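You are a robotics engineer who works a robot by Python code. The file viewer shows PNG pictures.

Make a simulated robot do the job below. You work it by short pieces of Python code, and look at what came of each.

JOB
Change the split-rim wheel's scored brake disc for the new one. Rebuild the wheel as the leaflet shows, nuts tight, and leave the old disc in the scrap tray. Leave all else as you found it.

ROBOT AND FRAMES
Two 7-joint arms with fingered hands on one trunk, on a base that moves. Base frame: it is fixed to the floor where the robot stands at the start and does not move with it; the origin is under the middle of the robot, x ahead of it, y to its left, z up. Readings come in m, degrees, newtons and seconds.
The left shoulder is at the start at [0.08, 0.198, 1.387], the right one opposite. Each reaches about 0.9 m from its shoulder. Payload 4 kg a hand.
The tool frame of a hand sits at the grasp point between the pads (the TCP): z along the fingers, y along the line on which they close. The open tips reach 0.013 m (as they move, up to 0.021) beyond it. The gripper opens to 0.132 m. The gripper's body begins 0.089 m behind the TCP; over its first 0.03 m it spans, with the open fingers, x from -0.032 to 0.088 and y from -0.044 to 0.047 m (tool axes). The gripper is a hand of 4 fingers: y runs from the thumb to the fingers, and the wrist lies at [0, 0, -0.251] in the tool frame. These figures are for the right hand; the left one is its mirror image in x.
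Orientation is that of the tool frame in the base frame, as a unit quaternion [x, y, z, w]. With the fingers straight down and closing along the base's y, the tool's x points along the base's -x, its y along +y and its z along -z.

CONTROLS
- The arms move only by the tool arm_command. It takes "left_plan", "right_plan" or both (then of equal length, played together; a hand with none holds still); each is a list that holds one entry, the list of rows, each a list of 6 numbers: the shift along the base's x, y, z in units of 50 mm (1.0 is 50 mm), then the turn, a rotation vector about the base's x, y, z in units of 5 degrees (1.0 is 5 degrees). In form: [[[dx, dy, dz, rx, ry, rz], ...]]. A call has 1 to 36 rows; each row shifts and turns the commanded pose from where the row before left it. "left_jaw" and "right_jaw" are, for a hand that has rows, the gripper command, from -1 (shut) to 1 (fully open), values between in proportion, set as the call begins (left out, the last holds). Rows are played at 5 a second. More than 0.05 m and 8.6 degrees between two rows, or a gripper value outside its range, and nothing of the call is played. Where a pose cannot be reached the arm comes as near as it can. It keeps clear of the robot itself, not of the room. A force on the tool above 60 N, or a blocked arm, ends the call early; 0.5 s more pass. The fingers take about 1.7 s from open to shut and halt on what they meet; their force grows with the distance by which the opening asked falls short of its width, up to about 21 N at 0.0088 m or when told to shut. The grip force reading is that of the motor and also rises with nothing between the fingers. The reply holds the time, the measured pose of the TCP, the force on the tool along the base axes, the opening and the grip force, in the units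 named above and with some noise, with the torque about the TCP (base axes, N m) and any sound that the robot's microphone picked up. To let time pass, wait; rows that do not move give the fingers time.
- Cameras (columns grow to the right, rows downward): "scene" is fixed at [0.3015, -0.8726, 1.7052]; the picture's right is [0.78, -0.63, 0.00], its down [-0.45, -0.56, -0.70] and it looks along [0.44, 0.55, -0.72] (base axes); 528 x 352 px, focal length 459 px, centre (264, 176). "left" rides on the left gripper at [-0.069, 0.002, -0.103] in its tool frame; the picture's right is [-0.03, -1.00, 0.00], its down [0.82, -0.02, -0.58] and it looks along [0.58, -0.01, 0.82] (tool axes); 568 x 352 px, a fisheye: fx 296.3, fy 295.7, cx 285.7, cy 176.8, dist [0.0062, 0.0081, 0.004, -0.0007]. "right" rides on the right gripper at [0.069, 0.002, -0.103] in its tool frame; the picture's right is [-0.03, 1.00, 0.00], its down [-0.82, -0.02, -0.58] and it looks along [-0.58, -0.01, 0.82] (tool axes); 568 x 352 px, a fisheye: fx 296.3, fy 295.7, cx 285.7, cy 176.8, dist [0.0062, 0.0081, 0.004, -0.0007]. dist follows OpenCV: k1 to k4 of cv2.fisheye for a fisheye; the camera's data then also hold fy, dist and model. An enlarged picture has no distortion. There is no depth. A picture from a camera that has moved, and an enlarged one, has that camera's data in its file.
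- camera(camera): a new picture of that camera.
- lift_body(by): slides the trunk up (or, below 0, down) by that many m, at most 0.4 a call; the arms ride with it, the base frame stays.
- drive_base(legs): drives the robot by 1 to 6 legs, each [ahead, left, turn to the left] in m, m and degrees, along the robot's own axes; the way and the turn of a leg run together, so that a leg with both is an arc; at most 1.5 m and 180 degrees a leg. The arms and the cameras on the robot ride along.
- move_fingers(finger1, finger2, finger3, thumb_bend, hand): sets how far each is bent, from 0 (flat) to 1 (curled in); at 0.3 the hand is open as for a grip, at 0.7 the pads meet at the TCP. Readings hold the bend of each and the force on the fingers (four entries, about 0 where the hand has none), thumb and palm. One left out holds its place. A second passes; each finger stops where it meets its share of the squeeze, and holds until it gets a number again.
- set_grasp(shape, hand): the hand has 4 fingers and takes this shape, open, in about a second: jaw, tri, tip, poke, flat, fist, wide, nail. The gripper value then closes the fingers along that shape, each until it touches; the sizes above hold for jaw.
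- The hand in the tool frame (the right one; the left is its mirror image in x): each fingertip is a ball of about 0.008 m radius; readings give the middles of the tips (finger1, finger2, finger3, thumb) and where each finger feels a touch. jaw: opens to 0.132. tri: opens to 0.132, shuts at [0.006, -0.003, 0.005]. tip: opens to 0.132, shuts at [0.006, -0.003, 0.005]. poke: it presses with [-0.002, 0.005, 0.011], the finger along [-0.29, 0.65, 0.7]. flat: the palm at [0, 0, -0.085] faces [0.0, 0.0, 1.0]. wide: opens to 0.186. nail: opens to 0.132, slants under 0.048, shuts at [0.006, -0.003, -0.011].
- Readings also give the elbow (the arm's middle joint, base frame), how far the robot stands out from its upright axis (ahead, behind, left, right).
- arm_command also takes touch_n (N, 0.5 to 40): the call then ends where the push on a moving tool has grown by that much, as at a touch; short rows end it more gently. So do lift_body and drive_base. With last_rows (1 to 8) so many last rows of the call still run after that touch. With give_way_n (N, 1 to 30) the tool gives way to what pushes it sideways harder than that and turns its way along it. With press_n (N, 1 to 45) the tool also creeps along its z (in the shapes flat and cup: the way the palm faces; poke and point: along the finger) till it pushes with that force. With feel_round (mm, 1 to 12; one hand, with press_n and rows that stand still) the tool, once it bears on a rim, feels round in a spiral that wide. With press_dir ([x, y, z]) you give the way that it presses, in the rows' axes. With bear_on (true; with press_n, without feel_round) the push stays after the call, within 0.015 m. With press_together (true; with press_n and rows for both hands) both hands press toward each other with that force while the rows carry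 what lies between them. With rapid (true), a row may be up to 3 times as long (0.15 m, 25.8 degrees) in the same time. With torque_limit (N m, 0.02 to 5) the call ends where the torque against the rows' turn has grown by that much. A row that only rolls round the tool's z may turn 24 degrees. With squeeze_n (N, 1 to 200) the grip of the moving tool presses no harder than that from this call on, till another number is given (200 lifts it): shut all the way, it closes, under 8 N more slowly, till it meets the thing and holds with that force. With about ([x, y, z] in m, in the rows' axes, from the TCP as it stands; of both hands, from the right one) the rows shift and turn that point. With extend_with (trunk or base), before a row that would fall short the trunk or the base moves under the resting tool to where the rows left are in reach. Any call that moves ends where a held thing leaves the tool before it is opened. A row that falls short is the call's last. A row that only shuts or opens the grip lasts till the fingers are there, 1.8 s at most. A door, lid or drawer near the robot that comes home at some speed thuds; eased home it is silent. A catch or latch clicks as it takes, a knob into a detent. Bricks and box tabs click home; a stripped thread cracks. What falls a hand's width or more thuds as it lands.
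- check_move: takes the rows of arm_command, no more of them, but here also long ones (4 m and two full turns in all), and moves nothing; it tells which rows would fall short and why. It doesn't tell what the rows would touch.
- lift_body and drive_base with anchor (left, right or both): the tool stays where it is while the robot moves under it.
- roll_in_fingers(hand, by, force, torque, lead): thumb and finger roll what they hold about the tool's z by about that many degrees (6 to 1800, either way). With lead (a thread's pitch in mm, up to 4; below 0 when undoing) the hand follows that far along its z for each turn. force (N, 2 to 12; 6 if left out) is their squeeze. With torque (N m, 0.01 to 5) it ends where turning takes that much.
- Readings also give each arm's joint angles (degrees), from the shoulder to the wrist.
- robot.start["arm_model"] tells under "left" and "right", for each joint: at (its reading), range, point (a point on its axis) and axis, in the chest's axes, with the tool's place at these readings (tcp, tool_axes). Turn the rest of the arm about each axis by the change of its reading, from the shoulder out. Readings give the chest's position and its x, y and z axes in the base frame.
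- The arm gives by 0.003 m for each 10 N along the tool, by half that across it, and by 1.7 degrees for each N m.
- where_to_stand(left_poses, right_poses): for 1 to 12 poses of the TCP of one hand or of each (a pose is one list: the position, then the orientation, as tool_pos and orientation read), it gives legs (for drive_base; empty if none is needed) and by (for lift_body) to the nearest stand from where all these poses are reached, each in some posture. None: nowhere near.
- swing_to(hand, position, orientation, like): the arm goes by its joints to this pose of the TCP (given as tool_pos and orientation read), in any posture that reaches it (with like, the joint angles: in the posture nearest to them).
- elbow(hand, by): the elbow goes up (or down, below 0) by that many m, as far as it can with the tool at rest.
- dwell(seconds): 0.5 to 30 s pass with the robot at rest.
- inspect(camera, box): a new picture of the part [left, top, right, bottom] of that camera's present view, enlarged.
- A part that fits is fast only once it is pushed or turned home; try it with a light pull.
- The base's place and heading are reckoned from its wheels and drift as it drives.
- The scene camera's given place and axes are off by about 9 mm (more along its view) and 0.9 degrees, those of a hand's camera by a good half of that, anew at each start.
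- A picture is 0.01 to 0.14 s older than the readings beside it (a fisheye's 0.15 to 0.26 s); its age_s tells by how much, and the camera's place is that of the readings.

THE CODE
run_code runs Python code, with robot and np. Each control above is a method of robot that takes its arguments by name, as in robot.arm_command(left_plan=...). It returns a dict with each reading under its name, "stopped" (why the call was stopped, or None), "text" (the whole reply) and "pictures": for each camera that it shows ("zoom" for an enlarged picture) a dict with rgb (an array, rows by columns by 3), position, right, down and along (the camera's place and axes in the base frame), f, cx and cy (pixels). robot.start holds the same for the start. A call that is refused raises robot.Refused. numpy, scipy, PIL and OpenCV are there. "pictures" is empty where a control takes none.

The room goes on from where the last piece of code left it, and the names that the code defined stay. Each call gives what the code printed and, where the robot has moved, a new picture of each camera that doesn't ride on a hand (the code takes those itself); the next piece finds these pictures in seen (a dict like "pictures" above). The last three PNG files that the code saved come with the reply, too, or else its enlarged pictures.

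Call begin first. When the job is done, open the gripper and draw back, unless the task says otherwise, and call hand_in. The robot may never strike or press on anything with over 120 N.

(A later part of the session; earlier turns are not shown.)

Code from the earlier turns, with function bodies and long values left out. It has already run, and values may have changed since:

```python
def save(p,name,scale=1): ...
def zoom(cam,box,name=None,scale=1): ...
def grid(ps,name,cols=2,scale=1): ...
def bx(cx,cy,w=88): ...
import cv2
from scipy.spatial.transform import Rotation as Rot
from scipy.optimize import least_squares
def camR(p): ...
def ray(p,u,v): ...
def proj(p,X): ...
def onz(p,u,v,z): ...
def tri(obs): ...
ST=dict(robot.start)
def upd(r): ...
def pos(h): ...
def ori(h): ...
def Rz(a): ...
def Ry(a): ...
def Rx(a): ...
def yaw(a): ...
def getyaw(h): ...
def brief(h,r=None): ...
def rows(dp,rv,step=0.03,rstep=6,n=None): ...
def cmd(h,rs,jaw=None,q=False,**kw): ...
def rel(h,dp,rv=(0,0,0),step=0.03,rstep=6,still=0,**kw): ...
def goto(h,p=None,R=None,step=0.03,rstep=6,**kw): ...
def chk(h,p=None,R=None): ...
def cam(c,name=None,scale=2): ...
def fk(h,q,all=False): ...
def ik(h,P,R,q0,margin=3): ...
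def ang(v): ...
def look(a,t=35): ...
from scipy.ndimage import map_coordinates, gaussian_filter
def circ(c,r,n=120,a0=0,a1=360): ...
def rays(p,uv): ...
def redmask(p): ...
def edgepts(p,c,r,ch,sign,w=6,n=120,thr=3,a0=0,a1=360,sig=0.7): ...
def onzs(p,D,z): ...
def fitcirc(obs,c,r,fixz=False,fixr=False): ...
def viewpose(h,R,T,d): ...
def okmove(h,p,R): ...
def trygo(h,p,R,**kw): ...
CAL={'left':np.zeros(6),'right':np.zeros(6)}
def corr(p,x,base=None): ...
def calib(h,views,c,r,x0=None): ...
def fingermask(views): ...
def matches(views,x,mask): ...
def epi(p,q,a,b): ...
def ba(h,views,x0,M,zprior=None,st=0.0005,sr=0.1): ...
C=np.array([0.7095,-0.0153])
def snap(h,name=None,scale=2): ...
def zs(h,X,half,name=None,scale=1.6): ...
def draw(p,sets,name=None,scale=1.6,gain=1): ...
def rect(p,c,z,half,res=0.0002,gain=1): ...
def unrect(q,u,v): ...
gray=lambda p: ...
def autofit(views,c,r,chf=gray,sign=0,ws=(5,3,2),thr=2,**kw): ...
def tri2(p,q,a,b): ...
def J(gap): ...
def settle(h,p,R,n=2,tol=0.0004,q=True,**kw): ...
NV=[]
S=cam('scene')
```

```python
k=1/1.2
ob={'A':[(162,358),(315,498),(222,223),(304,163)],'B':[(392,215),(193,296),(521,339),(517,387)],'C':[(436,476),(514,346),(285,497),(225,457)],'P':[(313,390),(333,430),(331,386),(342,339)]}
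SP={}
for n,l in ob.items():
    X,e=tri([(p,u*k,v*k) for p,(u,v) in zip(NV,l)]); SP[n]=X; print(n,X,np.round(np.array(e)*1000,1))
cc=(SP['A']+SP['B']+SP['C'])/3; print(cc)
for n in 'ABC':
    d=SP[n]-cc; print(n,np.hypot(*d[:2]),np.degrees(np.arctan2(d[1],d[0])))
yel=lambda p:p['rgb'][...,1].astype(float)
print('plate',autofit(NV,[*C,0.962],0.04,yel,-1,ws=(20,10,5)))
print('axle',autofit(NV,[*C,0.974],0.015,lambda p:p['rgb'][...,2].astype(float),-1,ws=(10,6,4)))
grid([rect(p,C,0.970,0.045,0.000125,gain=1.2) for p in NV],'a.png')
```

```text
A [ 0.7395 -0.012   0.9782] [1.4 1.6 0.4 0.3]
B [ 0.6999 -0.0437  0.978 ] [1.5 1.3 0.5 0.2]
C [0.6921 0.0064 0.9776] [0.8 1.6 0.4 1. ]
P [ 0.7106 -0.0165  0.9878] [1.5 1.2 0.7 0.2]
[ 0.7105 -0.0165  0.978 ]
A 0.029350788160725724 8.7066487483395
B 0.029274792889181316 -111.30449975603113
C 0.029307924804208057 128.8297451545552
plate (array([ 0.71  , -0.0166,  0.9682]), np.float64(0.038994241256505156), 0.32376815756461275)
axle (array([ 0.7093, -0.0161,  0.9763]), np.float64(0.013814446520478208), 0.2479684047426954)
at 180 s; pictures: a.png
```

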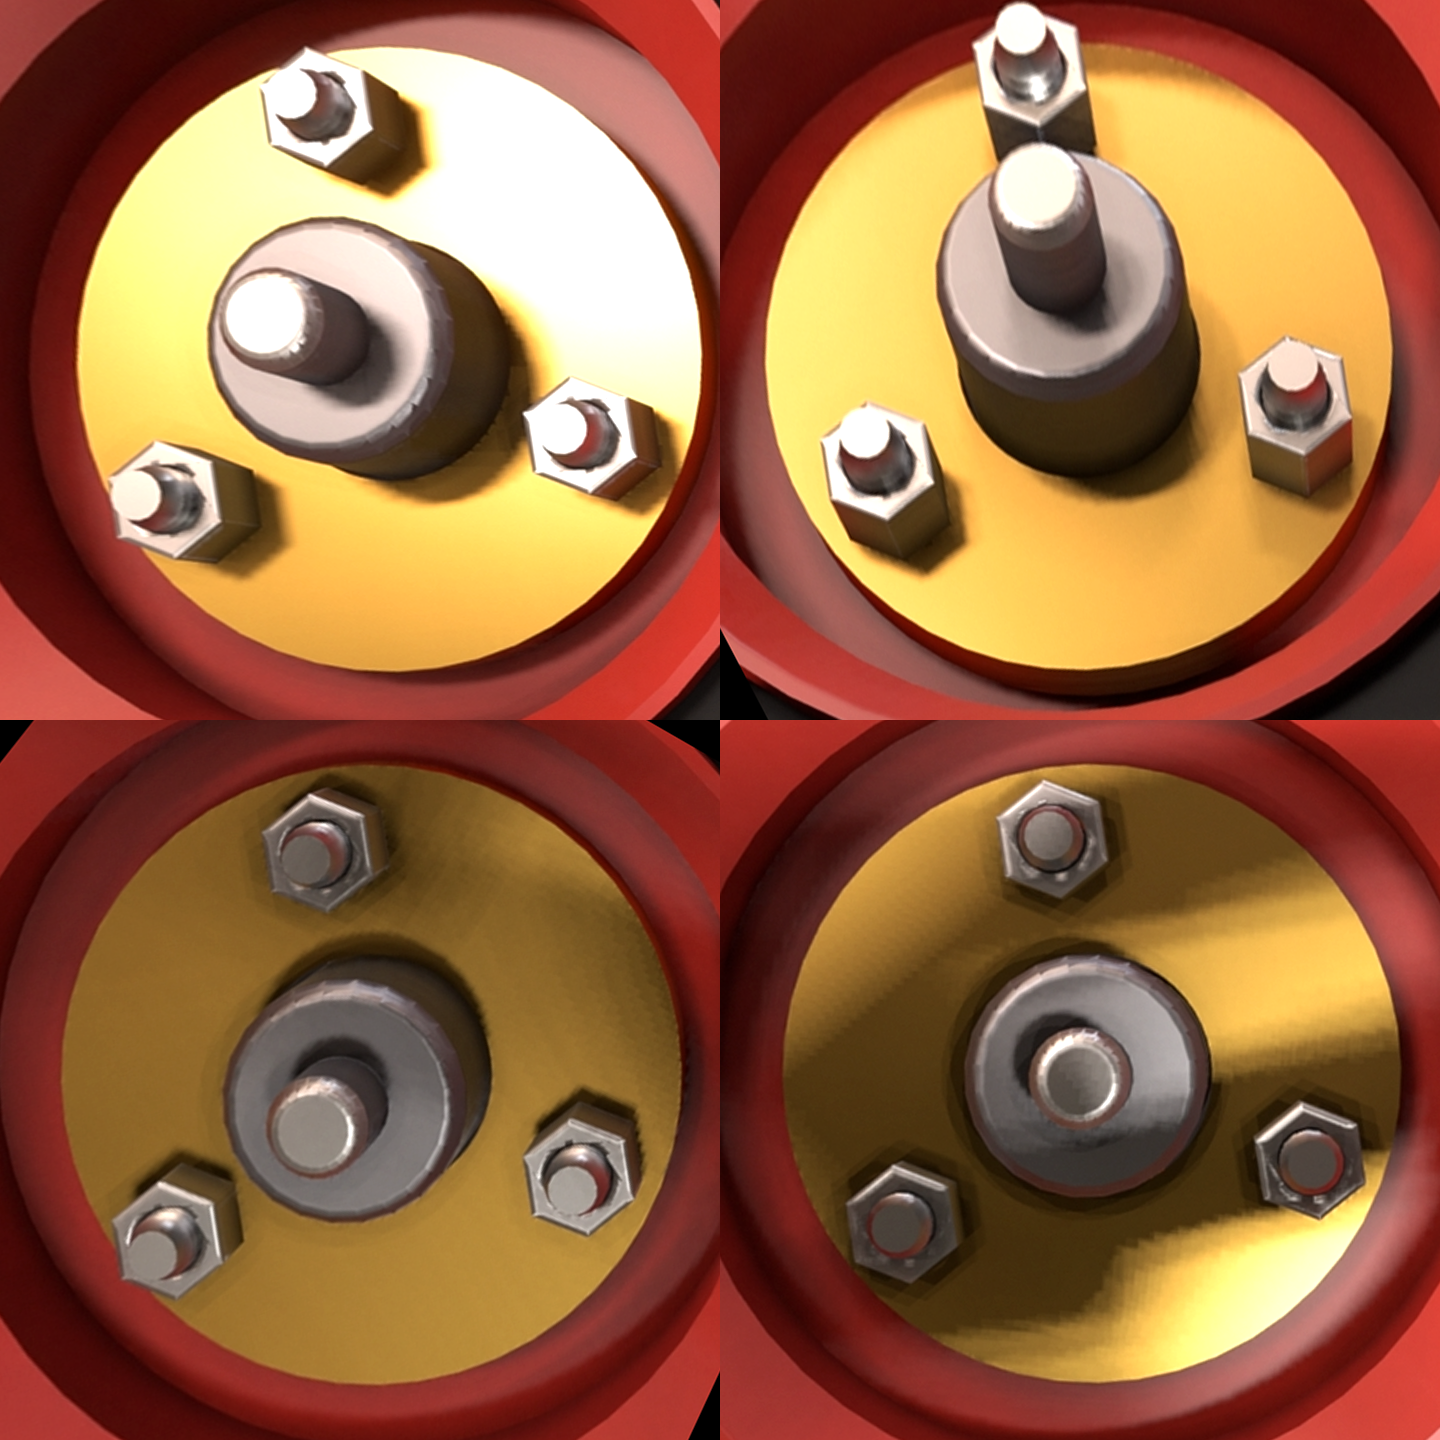

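```python
ref=None;cmdp=np.zeros(3)
for d in [(0,0,0),(0.001,0,0),(0.001,0,0),(0,0.001,0),(0,0.001,0),(-0.001,0,0),(-0.001,0,0),(0,-0.002,0),(0.0005,0,0),(0.0005,0,0),(0.01,0,0),(-0.01,0,0),(0,0.01,0),(0,-0.01,0)]:
    rel('right',d,still=3,q=True); cmdp+=d
    raw=cam('right'); z=robot.inspect(camera='right',box=[200,70,380,250])['pictures']['zoom']; z=corr(z,CAL['right'],raw)
    if ref is None: ref=z;p0=pos('right')
    zz=dict(z); 
    for k_ in ('position','right','down','along'): zz[k_]=ref[k_]
    c,r,e=autofit([zz],[0.71-cmdp[0],-0.0166-cmdp[1],0.9682],0.039,yel,-1,ws=(15,6,4),fixz=True)
    if not np.any(cmdp) and 'c0' not in globals(): c0=c
    print(np.round(cmdp*1000,1),'seen',np.round((c0-c)[:2]*1000,2),round(r*1000,2),'read',np.round((pos('right')-p0)*1000,1),np.round(z['along'],4))
```

```text
[0. 0. 0.] seen [0. 0.] 39.39 read [0. 0. 0.] [-0.0334  0.0684 -0.9969]
[1. 0. 0.] seen [ 0.25 -0.04] 39.35 read [ 0.3 -0.2  0.3] [-0.0337  0.0684 -0.9969]
[2. 0. 0.] seen [1.44 0.63] 39.29 read [ 0.5 -0.5  2. ] [-0.0321  0.0684 -0.997 ]
[2. 1. 0.] seen [1.63 1.98] 39.4 read [0.8 2.1 1.1] [-0.0348  0.0673 -0.9971]
[2. 2. 0.] seen [1.08 2.44] 39.34 read [0.4 2.6 1.4] [-0.0349  0.0673 -0.9971]
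[1. 2. 0.] seen [0.06 2.13] 39.46 read [-0.6  1.8  0.4] [-0.0329  0.0676 -0.997 ]
[0. 2. 0.] seen [-1.34  2.56] 39.37 read [-2.3  2.9  1.5] [-0.0328  0.0668 -0.9972]
[0. 0. 0.] seen [-1.05  0.15] 39.25 read [-1.7 -0.3  0.4] [-0.0328  0.066  -0.9971]
[0.5 0.  0. ] seen [-0.56  0.16] 39.41 read [-2.1  0.7  0.9] [-0.0341  0.068  -0.9969]
[1. 0. 0.] seen [-0.63  0.18] 39.4 read [-2.1  0.7  0.9] [-0.0341  0.068  -0.9969]
[11.  0.  0.] seen [9.55 0.04] 39.47 read [ 9.6  1.3 -0.1] [-0.0335  0.0674 -0.997 ]
[1. 0. 0.] seen [0.14 0.96] 39.34 read [-0.3  0.9  0.8] [-0.0355  0.067  -0.9971]
[ 1. 10.  0.] seen [-0.31 10.78] 39.44 read [-0.5 10.6 -0.5] [-0.0332  0.0664 -0.9975]
[1. 0. 0.] seen [-0.92  0.63] 39.46 read [-1.   0.9  0.3] [-0.0355  0.0678 -0.9969]
at 193 s; pictures: scene, 279_zoom.png, 282_zoom.png, 285_zoom.png
```

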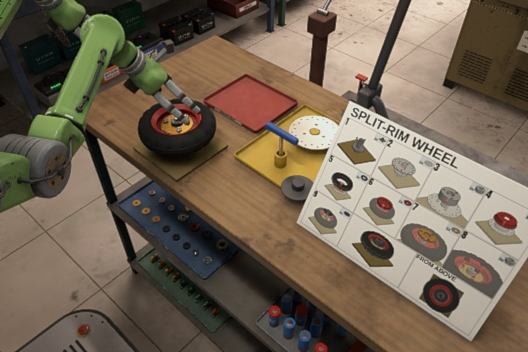

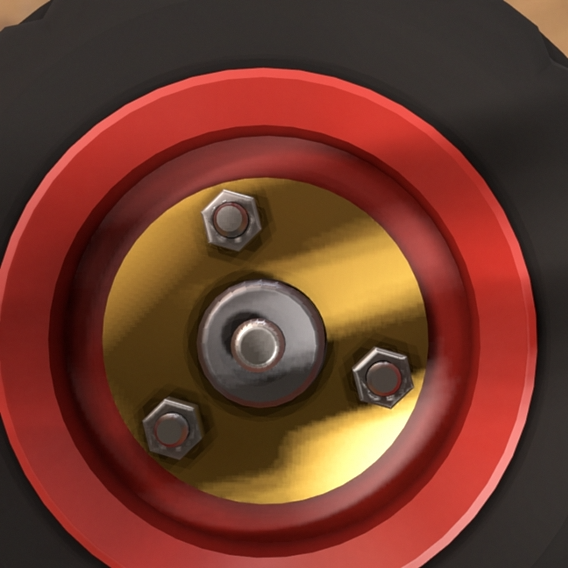

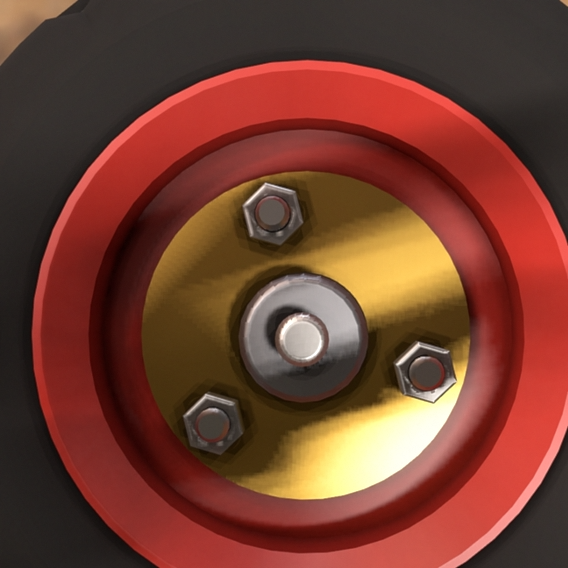

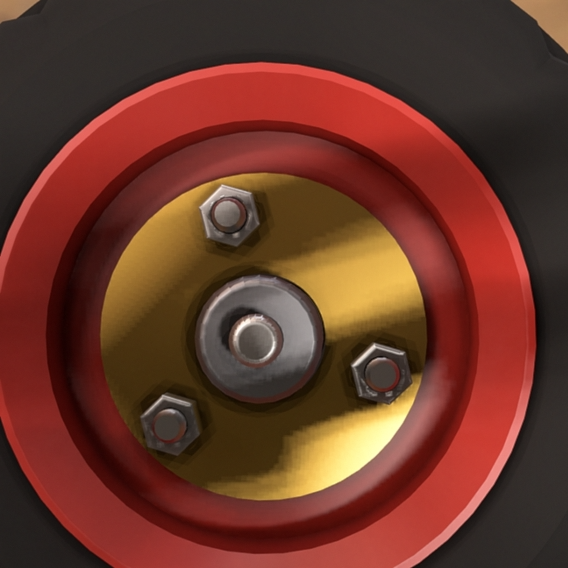

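```python
CP={h:pos(h) for h in('left','right')}; CR={h:ori(h) for h in('left','right')}; CN={'left':1,'right':1}
def resync(h=None):
    for hh in ([h] if h else ['left','right']): CP[hh]=pos(hh);CR[hh]=ori(hh);CN[hh]=1
def brief(h,r=None):
    z=ori(h).apply([0,0,1])
    s=f"{h[0]} p={pos(h)} yaw={getyaw(h):.1f} z={np.round(z[:2],3)} F={ST[h+'_wrist_force']} M={ST[h+'_moment']} gap={ST[h+'_finger_gap']} ff={ST[h+'_finger forces'][:3]+ST[h+'_finger forces'][4:5]}"
    if r is not None:
        if h+'_mean force' in r: s+=f" Fm={r[h+'_mean force']}"
        ex=[l.replace('; the commanded pose now lies on the row\'s line, as far along as the tool got','') for l in r['text'].split('\n') if not(l.startswith(('left_','right_','clock','trunk travel','robot x','stands out','chest','left joints allow','right joints allow')))]
        if ex: s+=' | '+' / '.join(ex)
    print(s)
def track(h,rs,r,kw):
    A=np.array(rs,float)
    special=any(k in kw for k in('press_n','give_way_n','about','feel_round','extend_with'))
    if special or (r['stopped'] and 'touch_n' not in kw): resync(h); return
    if r['stopped']:
        d=A[:,:3].sum(0)
        if np.linalg.norm(d)<1e-9 or abs(A[:,3:]).max()>1e-9 or 'last_rows' in kw: resync(h); return
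        d/=np.linalg.norm(d); CP[h]=CP[h]+d*((pos(h)-CP[h])@d); return
    CP[h]=CP[h]+A[:,:3].sum(0)*0.05
    for a in A: CR[h]=Rot.from_rotvec(np.radians(a[3:]*5))*CR[h]
    if np.linalg.norm(r[h+'_wrist_force'])<3 and np.linalg.norm(r[h+'_moment'])<0.2:
        e=pos(h)-CP[h]
        if np.linalg.norm(e)>0.005: print('  (off by',e,')'); resync(h); return
        CN[h]+=1; g=max(1/CN[h],0.12)
        CP[h]=CP[h]+g*e; CR[h]=Rot.from_rotvec(g*(ori(h)*CR[h].inv()).as_rotvec())*CR[h]
def cmd(h,rs,jaw=None,q=False,**kw):
    r=None
    for i in range(0,len(rs),36):
        a={h+'_plan':[rs[i:i+36]]}
        if jaw is not None: a[h+'_jaw']=float(jaw)
        r=upd(robot.arm_command(**a,**kw)); track(h,rs[i:i+36],r,kw)
        if r['stopped']: break
    if not q or r['stopped'] or 'heard' in r['text'] or 'short' in r['text']: brief(h,r)
    return r
def goto(h,p=None,R=None,step=0.03,rstep=6,**kw):
    dp=np.zeros(3) if p is None else np.array(p)-CP[h]
    rv=np.zeros(3) if R is None else np.degrees((R*CR[h].inv()).as_rotvec())
    return rel(h,dp,rv,step,rstep,**kw)
W0=np.array([0.878,-0.232,0.97])
goto('right',[0.72,-0.05,1.10],q=True)
WV=[];WR=[]
for R,T,d in [(Ry(-35)*yaw(170),W0+[-0.04,0.02,0],0.25),(Ry(-15)*yaw(90),W0+[0,0.02,0],0.27),(Ry(-20)*yaw(10),W0,0.24)]:
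    p=viewpose('right',R,T,d); p[2]=max(p[2],1.075); print(p)
    if trygo('right',p,R,still=3):
        WV.append(zs('right',W0,0.085)); WR.append(snap('right'))
grid(WV,'a.png',scale=1.2)
```

```text
[ 0.8402 -0.2265  1.0952]
r p=[ 0.839  -0.2263  1.0957] yaw=171.9 z=[0.576 0.002] F=[-0.6, 0.0, -0.1] M=[0.02, -0.02, 0.01] gap=0.1312 ff=[0.1, 0.0, 0.0, 0.0] Fm=[0.37, -0.4, -0.45]
[ 0.8458 -0.2985  1.0831]
r p=[ 0.8448 -0.2976  1.0824] yaw=90.2 z=[ 0.259 -0.004] F=[-0.7, 0.2, -0.5] M=[0.02, 0.0, -0.01] gap=0.1312 ff=[0.0, 0.0, 0.0, 0.0] Fm=[0.08, 0.13, 0.1]
[ 0.7819 -0.2427  1.075 ]
r p=[ 0.7801 -0.2424  1.0756] yaw=9.6 z=[ 0.342 -0.003] F=[-0.4, -0.2, 0.2] M=[0.0, -0.02, 0.0] gap=0.1312 ff=[0.0, 0.1, 0.0, 0.0] Fm=[-0.11, -0.05, -0.13]
at 204 s; pictures: scene, a.png
```

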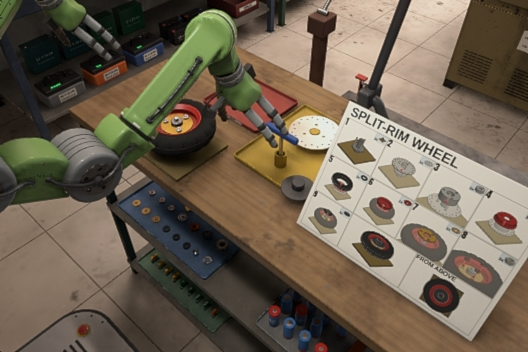

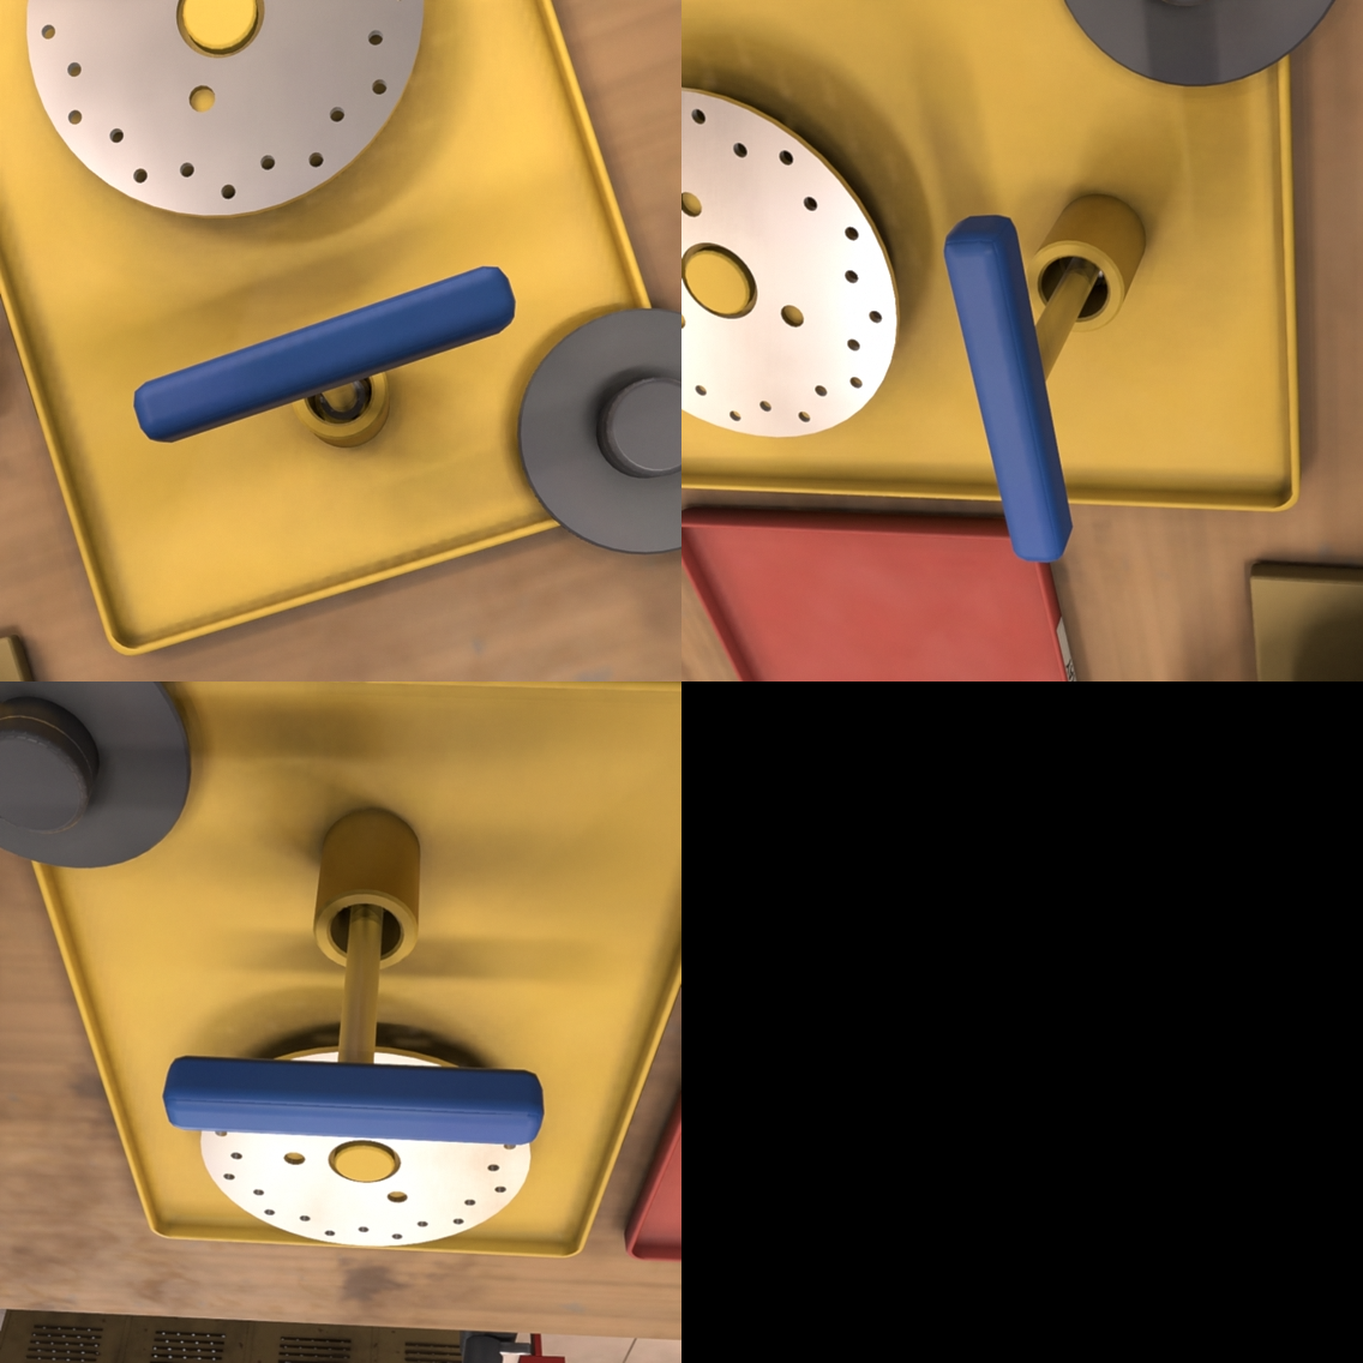

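```python
def bluepts(p,n=120):
    a=p['rgb'].astype(float); m=((a[...,2]-a[...,0])>12).astype(np.uint8)
    m=cv2.morphologyEx(m,cv2.MORPH_OPEN,np.ones((3,3),np.uint8))
    cs,_=cv2.findContours(m,cv2.RETR_EXTERNAL,cv2.CHAIN_APPROX_NONE); c=max(cs,key=cv2.contourArea)[:,0,:].astype(float)
    return c[np.linspace(0,len(c)-1,n).astype(int)]+0.5
def sdbox(P,h,rho):
    q=np.abs(P)-(h-rho); return np.linalg.norm(np.maximum(q,0),axis=-1)+np.minimum(q.max(-1),0)-rho
def fitbar(views,x0):
    Ds=[(p,rays(p,bluepts(p))) for p in views]
    def f(x):
        Rm=(Rz(x[3])*Rx(x[8])).as_matrix(); o=[]
        for p,D in Ds:
            d0=np.linalg.norm(x[:3]-p['position']); t=d0+np.linspace(-0.06,0.06,241)
            P=(p['position']+D[:,None,:]*t[None,:,None]-x[:3])@Rm
            o.append(sdbox(P,x[4:7],x[7]).min(1))
        return np.concatenate(o)*1000
    s=least_squares(f,x0,loss='soft_l1',f_scale=0.5,x_scale=[.001]*3+[1]+[.001]*4+[1]); print(s.x,np.median(abs(s.fun))); return s.x
xb=fitbar(WV,np.array([0.878,-0.232,1.0,8.7,0.008,0.05,0.008,0.003,0]))
print(tri([(WV[0],343*k,392*k),(WV[1],(1074-682)*k,286*k),(WV[2],367*k,(931-682)*k)]))
print(tri([(WV[0],220*k,14*k),(WV[1],(718-682)*k,281*k),(WV[2],364*k,(1160-682)*k)]))
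```

```text
[ 0.8779 -0.2287  0.9904  8.5389  0.0065  0.0478  0.0067 -0.0025 -0.006 ] 0.45887212429009416
(array([ 0.877 , -0.2299,  0.9253]), [0.001976546473126926, 0.0009490367929104785, 0.0015985499507579065])
(array([ 1.0153, -0.2086,  0.9094]), [0.0017370419826383736, 0.0012522945452228592, 0.0005295972503212401])
at 204 s; pictures: none, as the robot has not moved
```

```python
def fitbar(views,x0,q=False):
    Ds=[(p,rays(p,bluepts(p))) for p in views]
    def f(x):
        Rm=(Rz(x[3])*Rx(x[7])).as_matrix(); o=[]
        for p,D in Ds:
            d0=np.linalg.norm(x[:3]-p['position']); t=d0+np.linspace(-0.06,0.06,241)
            P=(p['position']+D[:,None,:]*t[None,:,None]-x[:3])@Rm
            o.append(sdbox(P,x[4:7],0.003).min(1))
        return np.concatenate(o)*1000
    s=least_squares(f,x0,loss='soft_l1',f_scale=0.5,x_scale=[.001]*3+[1]+[.001]*3+[1]); print(s.x,np.median(abs(s.fun))); return s.x
xb=fitbar(WV,np.array([0.878,-0.229,0.991,8.6,0.008,0.05,0.008,0]))
WH=np.array([0.8778,-0.2292,0.9915])
ok=trygo('right',[WH[0],WH[1],1.05],yaw(98.6),jaw=J(0.05),still=2)
if ok:
    trygo('right',[WH[0],WH[1],0.9965],yaw(98.6),still=3,step=0.01,touch_n=4)
    zs('right',WH,0.07,'a.png'); print(ST['right_joint angles'],ST['chest position'])
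```

```text
[ 0.8779 -0.2288  0.9905  8.4408  0.0067  0.0482  0.008  -0.0544] 0.6201735999197244
r p=[ 0.8774 -0.2296  1.0519] yaw=98.9 z=[-0.002  0.004] F=[0.1, -0.1, 0.3] M=[-0.01, 0.01, -0.01] gap=0.0494 ff=[0.1, 0.0, 0.0, 0.0] Fm=[0.32, -0.04, -0.17]
r p=[ 0.8773 -0.2285  0.9963] yaw=98.9 z=[-0.002  0.004] F=[-0.1, 1.1, 0.1] M=[0.02, 0.01, 0.0] gap=0.0494 ff=[0.0, 0.1, 0.0, 0.0] Fm=[0.15, -0.26, -0.07]
[4.4, 53.4, 14.1, 19.8, 146.8, 105.7, -38.2] [0.1653, -0.0879, 1.4302]
at 211 s; pictures: scene, a.png
```

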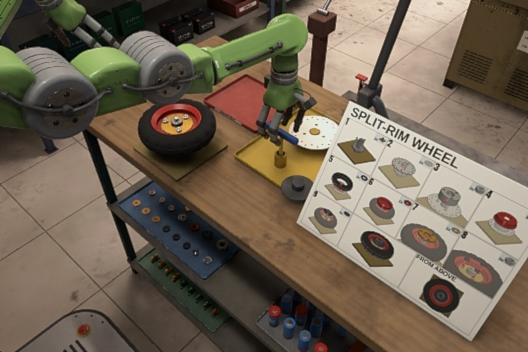

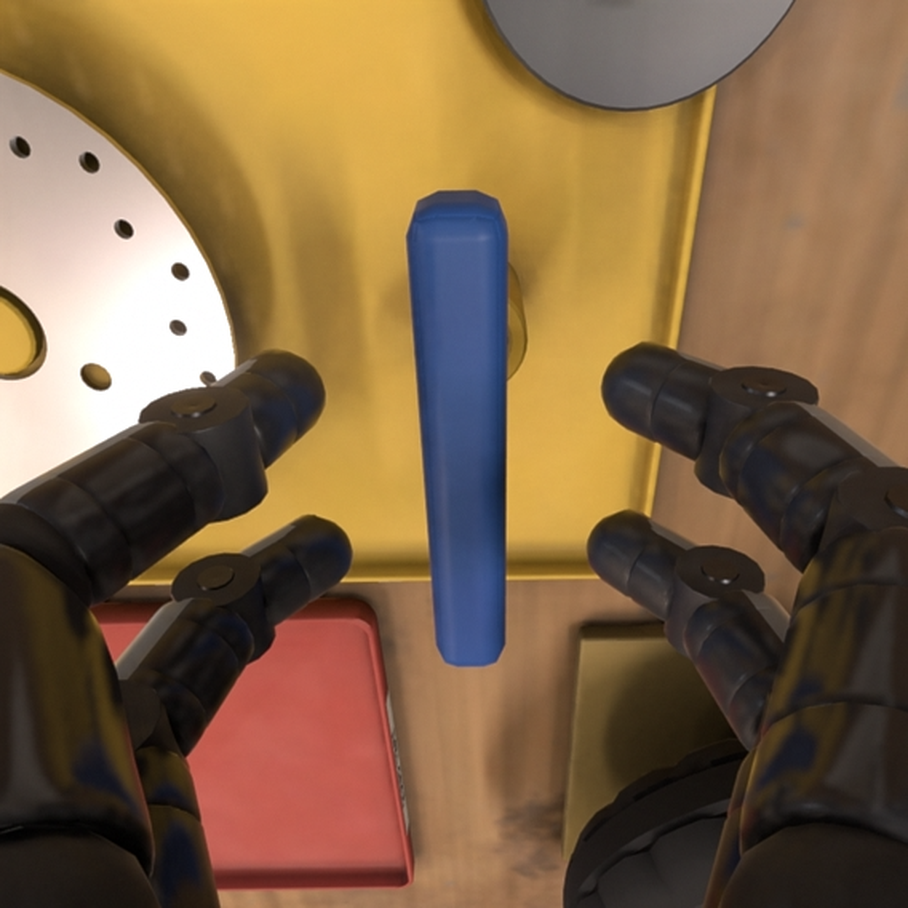

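```python
r=cmd('right',[[0]*6]*3,jaw=-1,squeeze_n=200); r=cmd('right',[[0]*6]*3); print(ST['right_fingertips'],ST['right_grip_force'])
a=zoom('scene',[240,110,328,170])
r=rel('right',[0,0,0.015],step=0.003,still=3)
b=zoom('scene',[240,110,328,170])
grid([a,b],'a.png',scale=1.4)
zs('right',WH,0.07,'b.png',1.2)
```

```text
r p=[ 0.878  -0.229   0.9947] yaw=98.9 z=[-0.002  0.001] F=[-0.3, 0.0, 0.6] M=[-0.07, -0.04, 0.03] gap=0.009 ff=[19.6, 18.3, 17.0, 20.9] Fm=[0.07, -0.16, -0.06]
r p=[ 0.8782 -0.2289  0.9949] yaw=98.9 z=[-0.002  0.001] F=[-0.1, 0.2, -0.5] M=[-0.07, -0.03, 0.02] gap=0.009 ff=[19.6, 18.3, 16.9, 20.9] Fm=[0.19, -0.56, -0.1]
[[0.0179, 0.0162, 0.0052], [-0.0184, 0.0145, 0.0049], [-0.0178, -0.0124, 0.0043], [0.0173, -0.0099, 0.005]] 20.8
r p=[ 0.8768 -0.2298  1.0089] yaw=98.9 z=[-0.002  0.001] F=[0.7, 0.0, -0.7] M=[-0.02, -0.01, -0.01] gap=0.009 ff=[19.6, 18.3, 17.0, 20.9] Fm=[0.31, 0.12, -1.26]
at 216 s; pictures: scene, a.png, b.png
```

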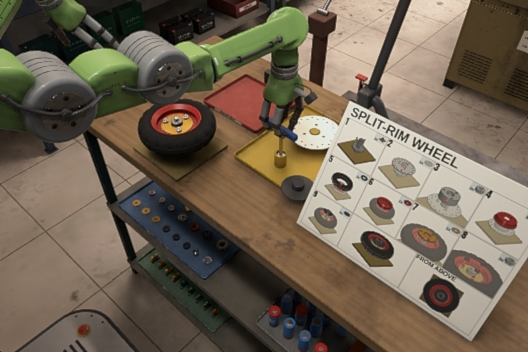

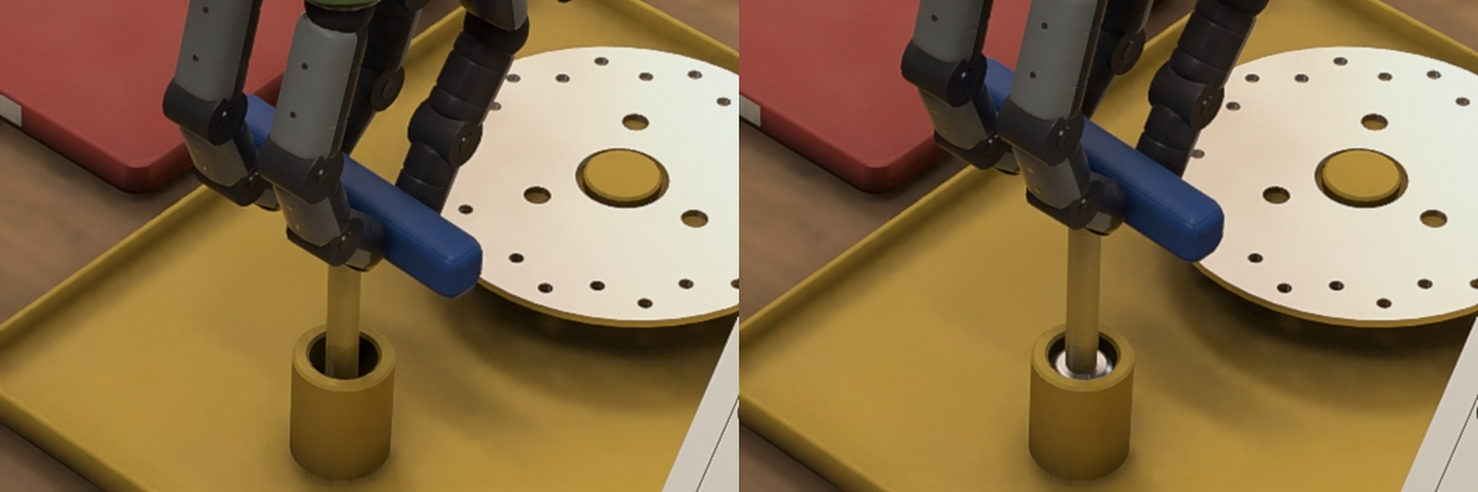

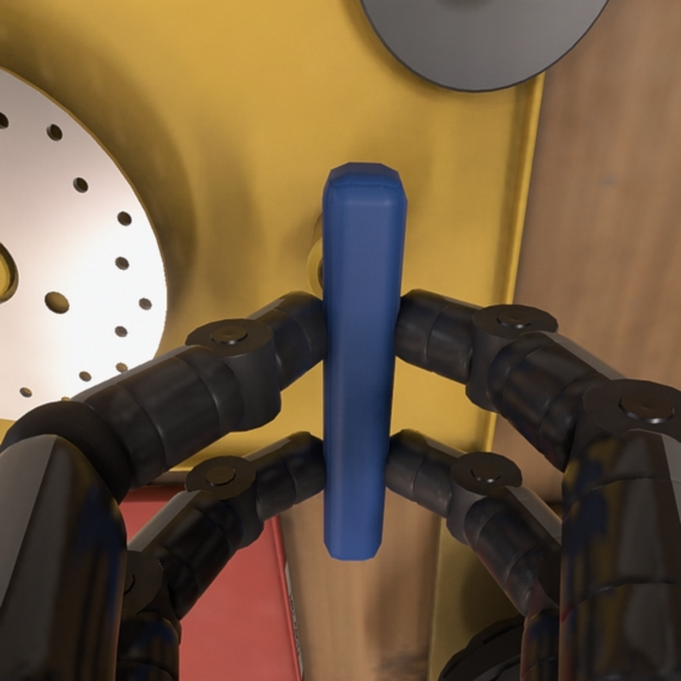

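```python
WGRIP=CP['right'].copy()-[0,0,0.015]; print(WGRIP)
rel('right',[0,0,0.04],step=0.008,q=True)
trygo('right',[0.86,-0.22,1.13],yaw(98.6))
C=np.array([0.7098,-0.0158])
def stud(n,r=0.0295,a0=8.7): 
    a=np.radians(a0+{'A':0,'C':120,'B':240}[n]); return C+r*np.array([np.cos(a),np.sin(a)])
trygo('right',[*stud('A'),1.13],yaw(98.6),still=2)
print(ST['right_joint angles'],ST['right_elbow'])
zoom('scene',[130,50,230,150],'a.png',2)
```

```text
[ 0.8777 -0.2292  0.9958]
r p=[ 0.8582 -0.2212  1.1301] yaw=98.2 z=[-0.004 -0.005] F=[-0.2, 0.0, -1.1] M=[0.04, -0.02, 0.01] gap=0.009 ff=[19.5, 18.4, 17.2, 20.8]
r p=[ 0.7373 -0.0105  1.1294] yaw=98.2 z=[-0.005 -0.006] F=[-0.3, 0.8, -1.9] M=[-0.01, 0.02, -0.03] gap=0.009 ff=[19.5, 18.3, 17.2, 20.7] Fm=[-0.32, 0.23, -1.12]
[-20.8, 23.8, 63.5, 24.1, 121.7, 145.6, -37.2] [0.4767, -0.1554, 1.3033]
at 221 s; pictures: scene, a.png
```

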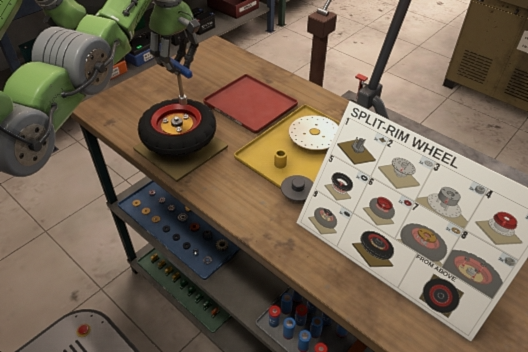

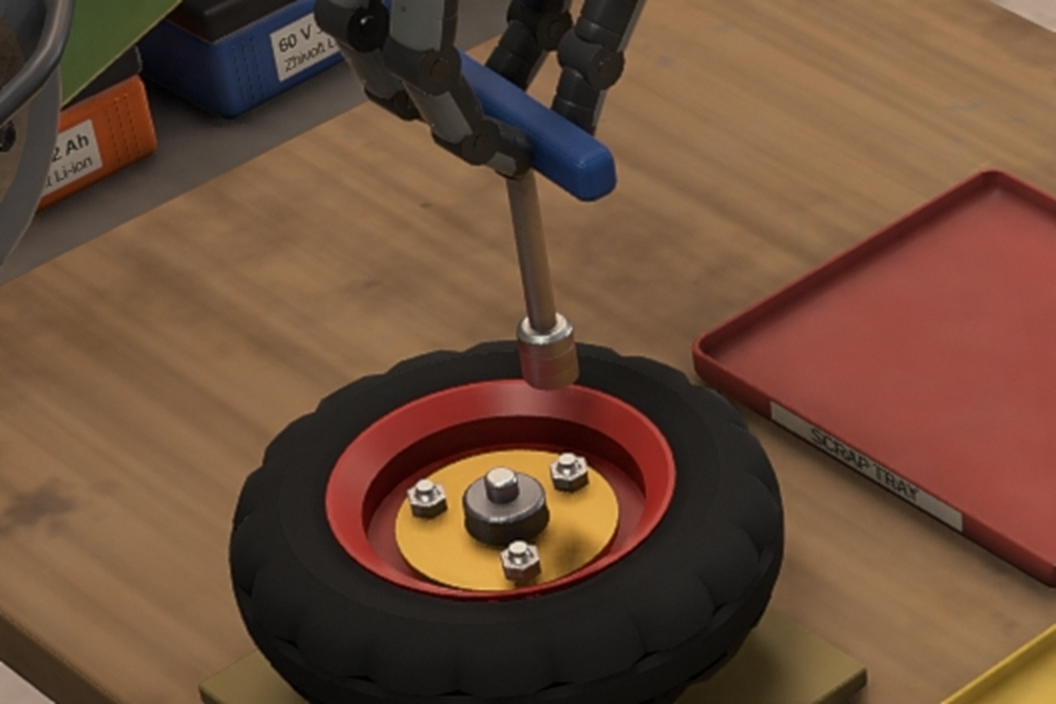

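```python
def viewR(h,az,el):
    "camera upside-down style (camera on near side), looking along azimuth az, el degrees below horizontal"
    base=yaw(180 if h=='left' else 0)
    return Rz(az)*Ry(-(55-el))*base
Rl=viewR('left',-28,36); pl_=viewpose('left',Rl,[*C,0.985],0.27); print(pl_)
if trygo('left',[0.58,0.16,1.10],Rz(60)*Ry(0)*look(20,10),q=True) : pass
brief('left',ST); print(ST['left_joint angles'])
chk('left',pl_,Rl)
```

```text
[0.6029 0.039  1.068 ]
l p=[0.5784 0.1594 1.0998] yaw=80.2 z=[0.029 0.173] F=[1.3, -0.5, 0.5] M=[0.03, -0.03, 0.01] gap=0.132 ff=[0.1, 0.1, 0.0, 0.0] Fm=[0.02, 0.14, 0.26]
[-8.9, -31.3, 88.9, 62.5, 95.3, 163.0, -88.2]
every row is in reach
left fingertips at the last pose, as now bent (base frame): [[0.554, -0.019, 1.058], [0.584, -0.035, 1.07], [0.654, 0.096, 1.07], [0.624, 0.112, 1.059]]
at 224 s; pictures: scene
```

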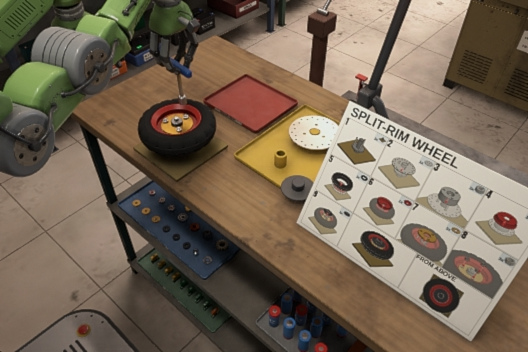

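```python
goto('left',pl_,Rl,still=2); print(ST['left_joint angles'])
goto('right',[*stud('A'),1.105],yaw(98.6),still=2)
zl=zs('left',[*C,1.01],0.07)
zsn=zoom('scene',[150,85,216,129])
grid([zl],'a.png',cols=1,scale=1.8); save(zsn,'b.png',2)
print({k:v for k,v in zsn.items() if k!='rgb'})
```

```text
l p=[0.6029 0.0394 1.0676] yaw=151.7 z=[ 0.289 -0.152] F=[-0.3, 0.4, 0.1] M=[-0.01, 0.01, -0.02] gap=0.132 ff=[0.1, 0.0, 0.1, 0.0] Fm=[0.42, -0.47, 0.52]
[-16.0, -20.9, 51.1, 97.8, 131.4, 141.8, 17.2]
r p=[ 0.7362 -0.0113  1.1049] yaw=98.8 z=[-0.     0.003] F=[-0.9, -0.5, -0.4] M=[-0.03, 0.01, 0.01] gap=0.009 ff=[20.0, 18.4, 17.1, 21.1] Fm=[0.07, -0.02, -1.19]
{'position': array([ 0.3015, -0.8726,  1.7052]), 'right': array([ 0.7799, -0.626 ,  0.    ]), 'down': array([-0.4477, -0.5578, -0.6989]), 'along': array([ 0.4375,  0.545 , -0.7152]), 'f': 3672.0, 'cx': 912.0, 'cy': 728.0, 'age_s': 0.03}
at 228 s; pictures: scene, a.png, b.png
```

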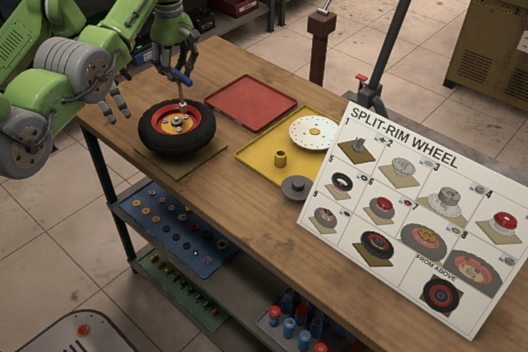

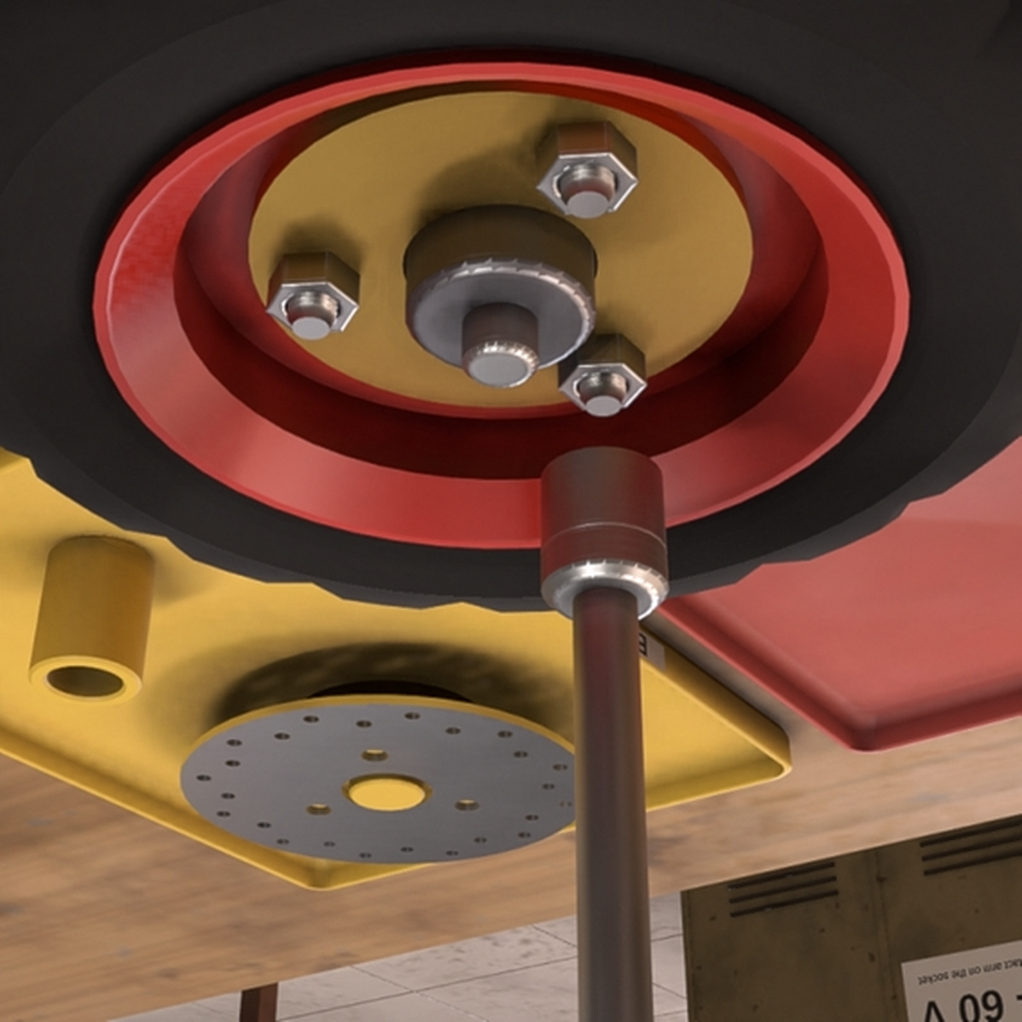

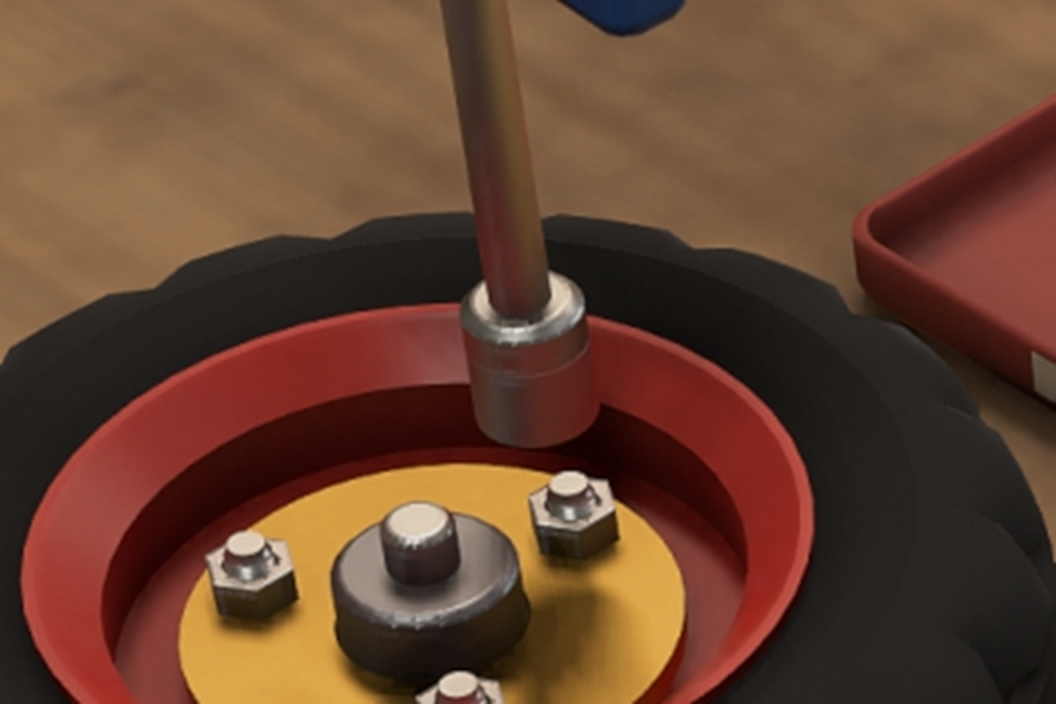

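```python
ZS=0.9792; ZP=0.989
def regrot(p,Xs,uvs):
    f=lambda w:np.r_[(proj(corr(p,np.r_[0,0,0,w]),np.array(Xs))-np.array(uvs)).ravel(),w*50]
    s=least_squares(f,np.zeros(3),x_scale=.001); print('reg',np.degrees(s.x),np.round(s.fun[:-3],1)); return np.r_[0,0,0,s.x]
XS=[[*stud('A'),ZS],[*stud('B'),ZS],[*stud('C'),ZS],[*C,ZP]]
SC=regrot(zsn,XS,np.array([[569,484],[459,685],[245,545],[418,521]])/2)
LC=regrot(zl,XS,np.array([[603,405],[311,328],[587,204],[500,369]])/1.8)
def gradmag(p,s=1.0):
    a=np.sqrt(p['rgb'].astype(float)); 
    return np.sqrt(sum(gaussian_filter(a[...,i],s,order=o)**2 for i in range(3) for o in((0,1),(1,0))))
def wsil(p,x,segs):
    "x: bottom centre xyz, tilt dx/dz, dy/dz"
    ax=np.array([x[3],x[4],1.]);ax/=np.linalg.norm(ax);out=[]
    for h0,h1,r in segs:
        P=x[:3]+np.linspace(h0,h1,14)[:,None]*ax
        n=np.cross(ax,P-p['position']);n/=np.linalg.norm(n,axis=1)[:,None]
        out+=[P+r*n,P-r*n]
    v=p['position']-x[:3]; a=np.degrees(np.arctan2(v[1],v[0]))
    out.append(circ(x[:3],segs[0][2],24,a-75,a+75))
    return np.concatenate(out)
from scipy.optimize import minimize
SEG=[(0.002,0.02,0.01),(0.035,0.07,0.005)]
def fitwrench(views,x0,free=False):
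    best=None
    for sg in (3,1.5,0.9):
        G=[gradmag(p,sg) for p in views]
        def cost(y):
            x=x0+y[:5]*[.001,.001,.001,.02,.02]; sg_=SEG if not free else [(0.002,0.02,SEG[0][2]+y[5]*.001),(0.035,0.07,SEG[1][2]+y[6]*.001)]
            c=0
            for p,g in zip(views,G):
                uv=proj(p,wsil(p,x,sg_))-.5; c-=np.sqrt(map_coordinates(g,[uv[:,1],uv[:,0]],order=1,cval=0.1)+1e-6).mean()
            return c
        n=7 if free else 5
        starts=[best] if best is not None else [np.r_[a,b,c_,np.zeros(n-3)] for a in(-3,0,3) for b in(-3,0,3) for c_ in (0,)]
        res=[minimize(cost,s,method='Nelder-Mead',options=dict(initial_simplex=np.vstack([s,s+np.eye(n)*sg/2]),xatol=.02,fatol=1e-5,maxfev=500)) for s in starts]
        best=min(res,key=lambda r:r.fun).x
    if free: print('radii',best[5:])
    return x0+best[:5]*[.001,.001,.001,.02,.02]
V=[corr(zl,LC),corr(zsn,SC)]
xw=fitwrench(V,np.r_[stud('A'),0.996,0,0],free=True); print(xw,xw[:2]-stud('A'),CP['right'])
draw(V[0],[wsil(V[0],xw,SEG),XS],'a.png');draw(V[1],[wsil(V[1],xw,SEG),XS],'b.png',2)
```

```text
reg [0.6008 0.185  0.1433] [-1.1  0.9 -0.4 -1.3  2.2  0.3 -0.7  0. ]
reg [-0.3522  0.2927  0.3838] [-0.9 -1.2  0.9  0.  -0.1  1.3  0.2 -0.1]
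radii [-0.2191 -0.0494]
[ 0.7362 -0.0109  0.9955 -0.0123 -0.0128] [-0.0027  0.0005] [ 0.7386 -0.0113  1.105 ]
at 228 s; pictures: a.png, b.png
```

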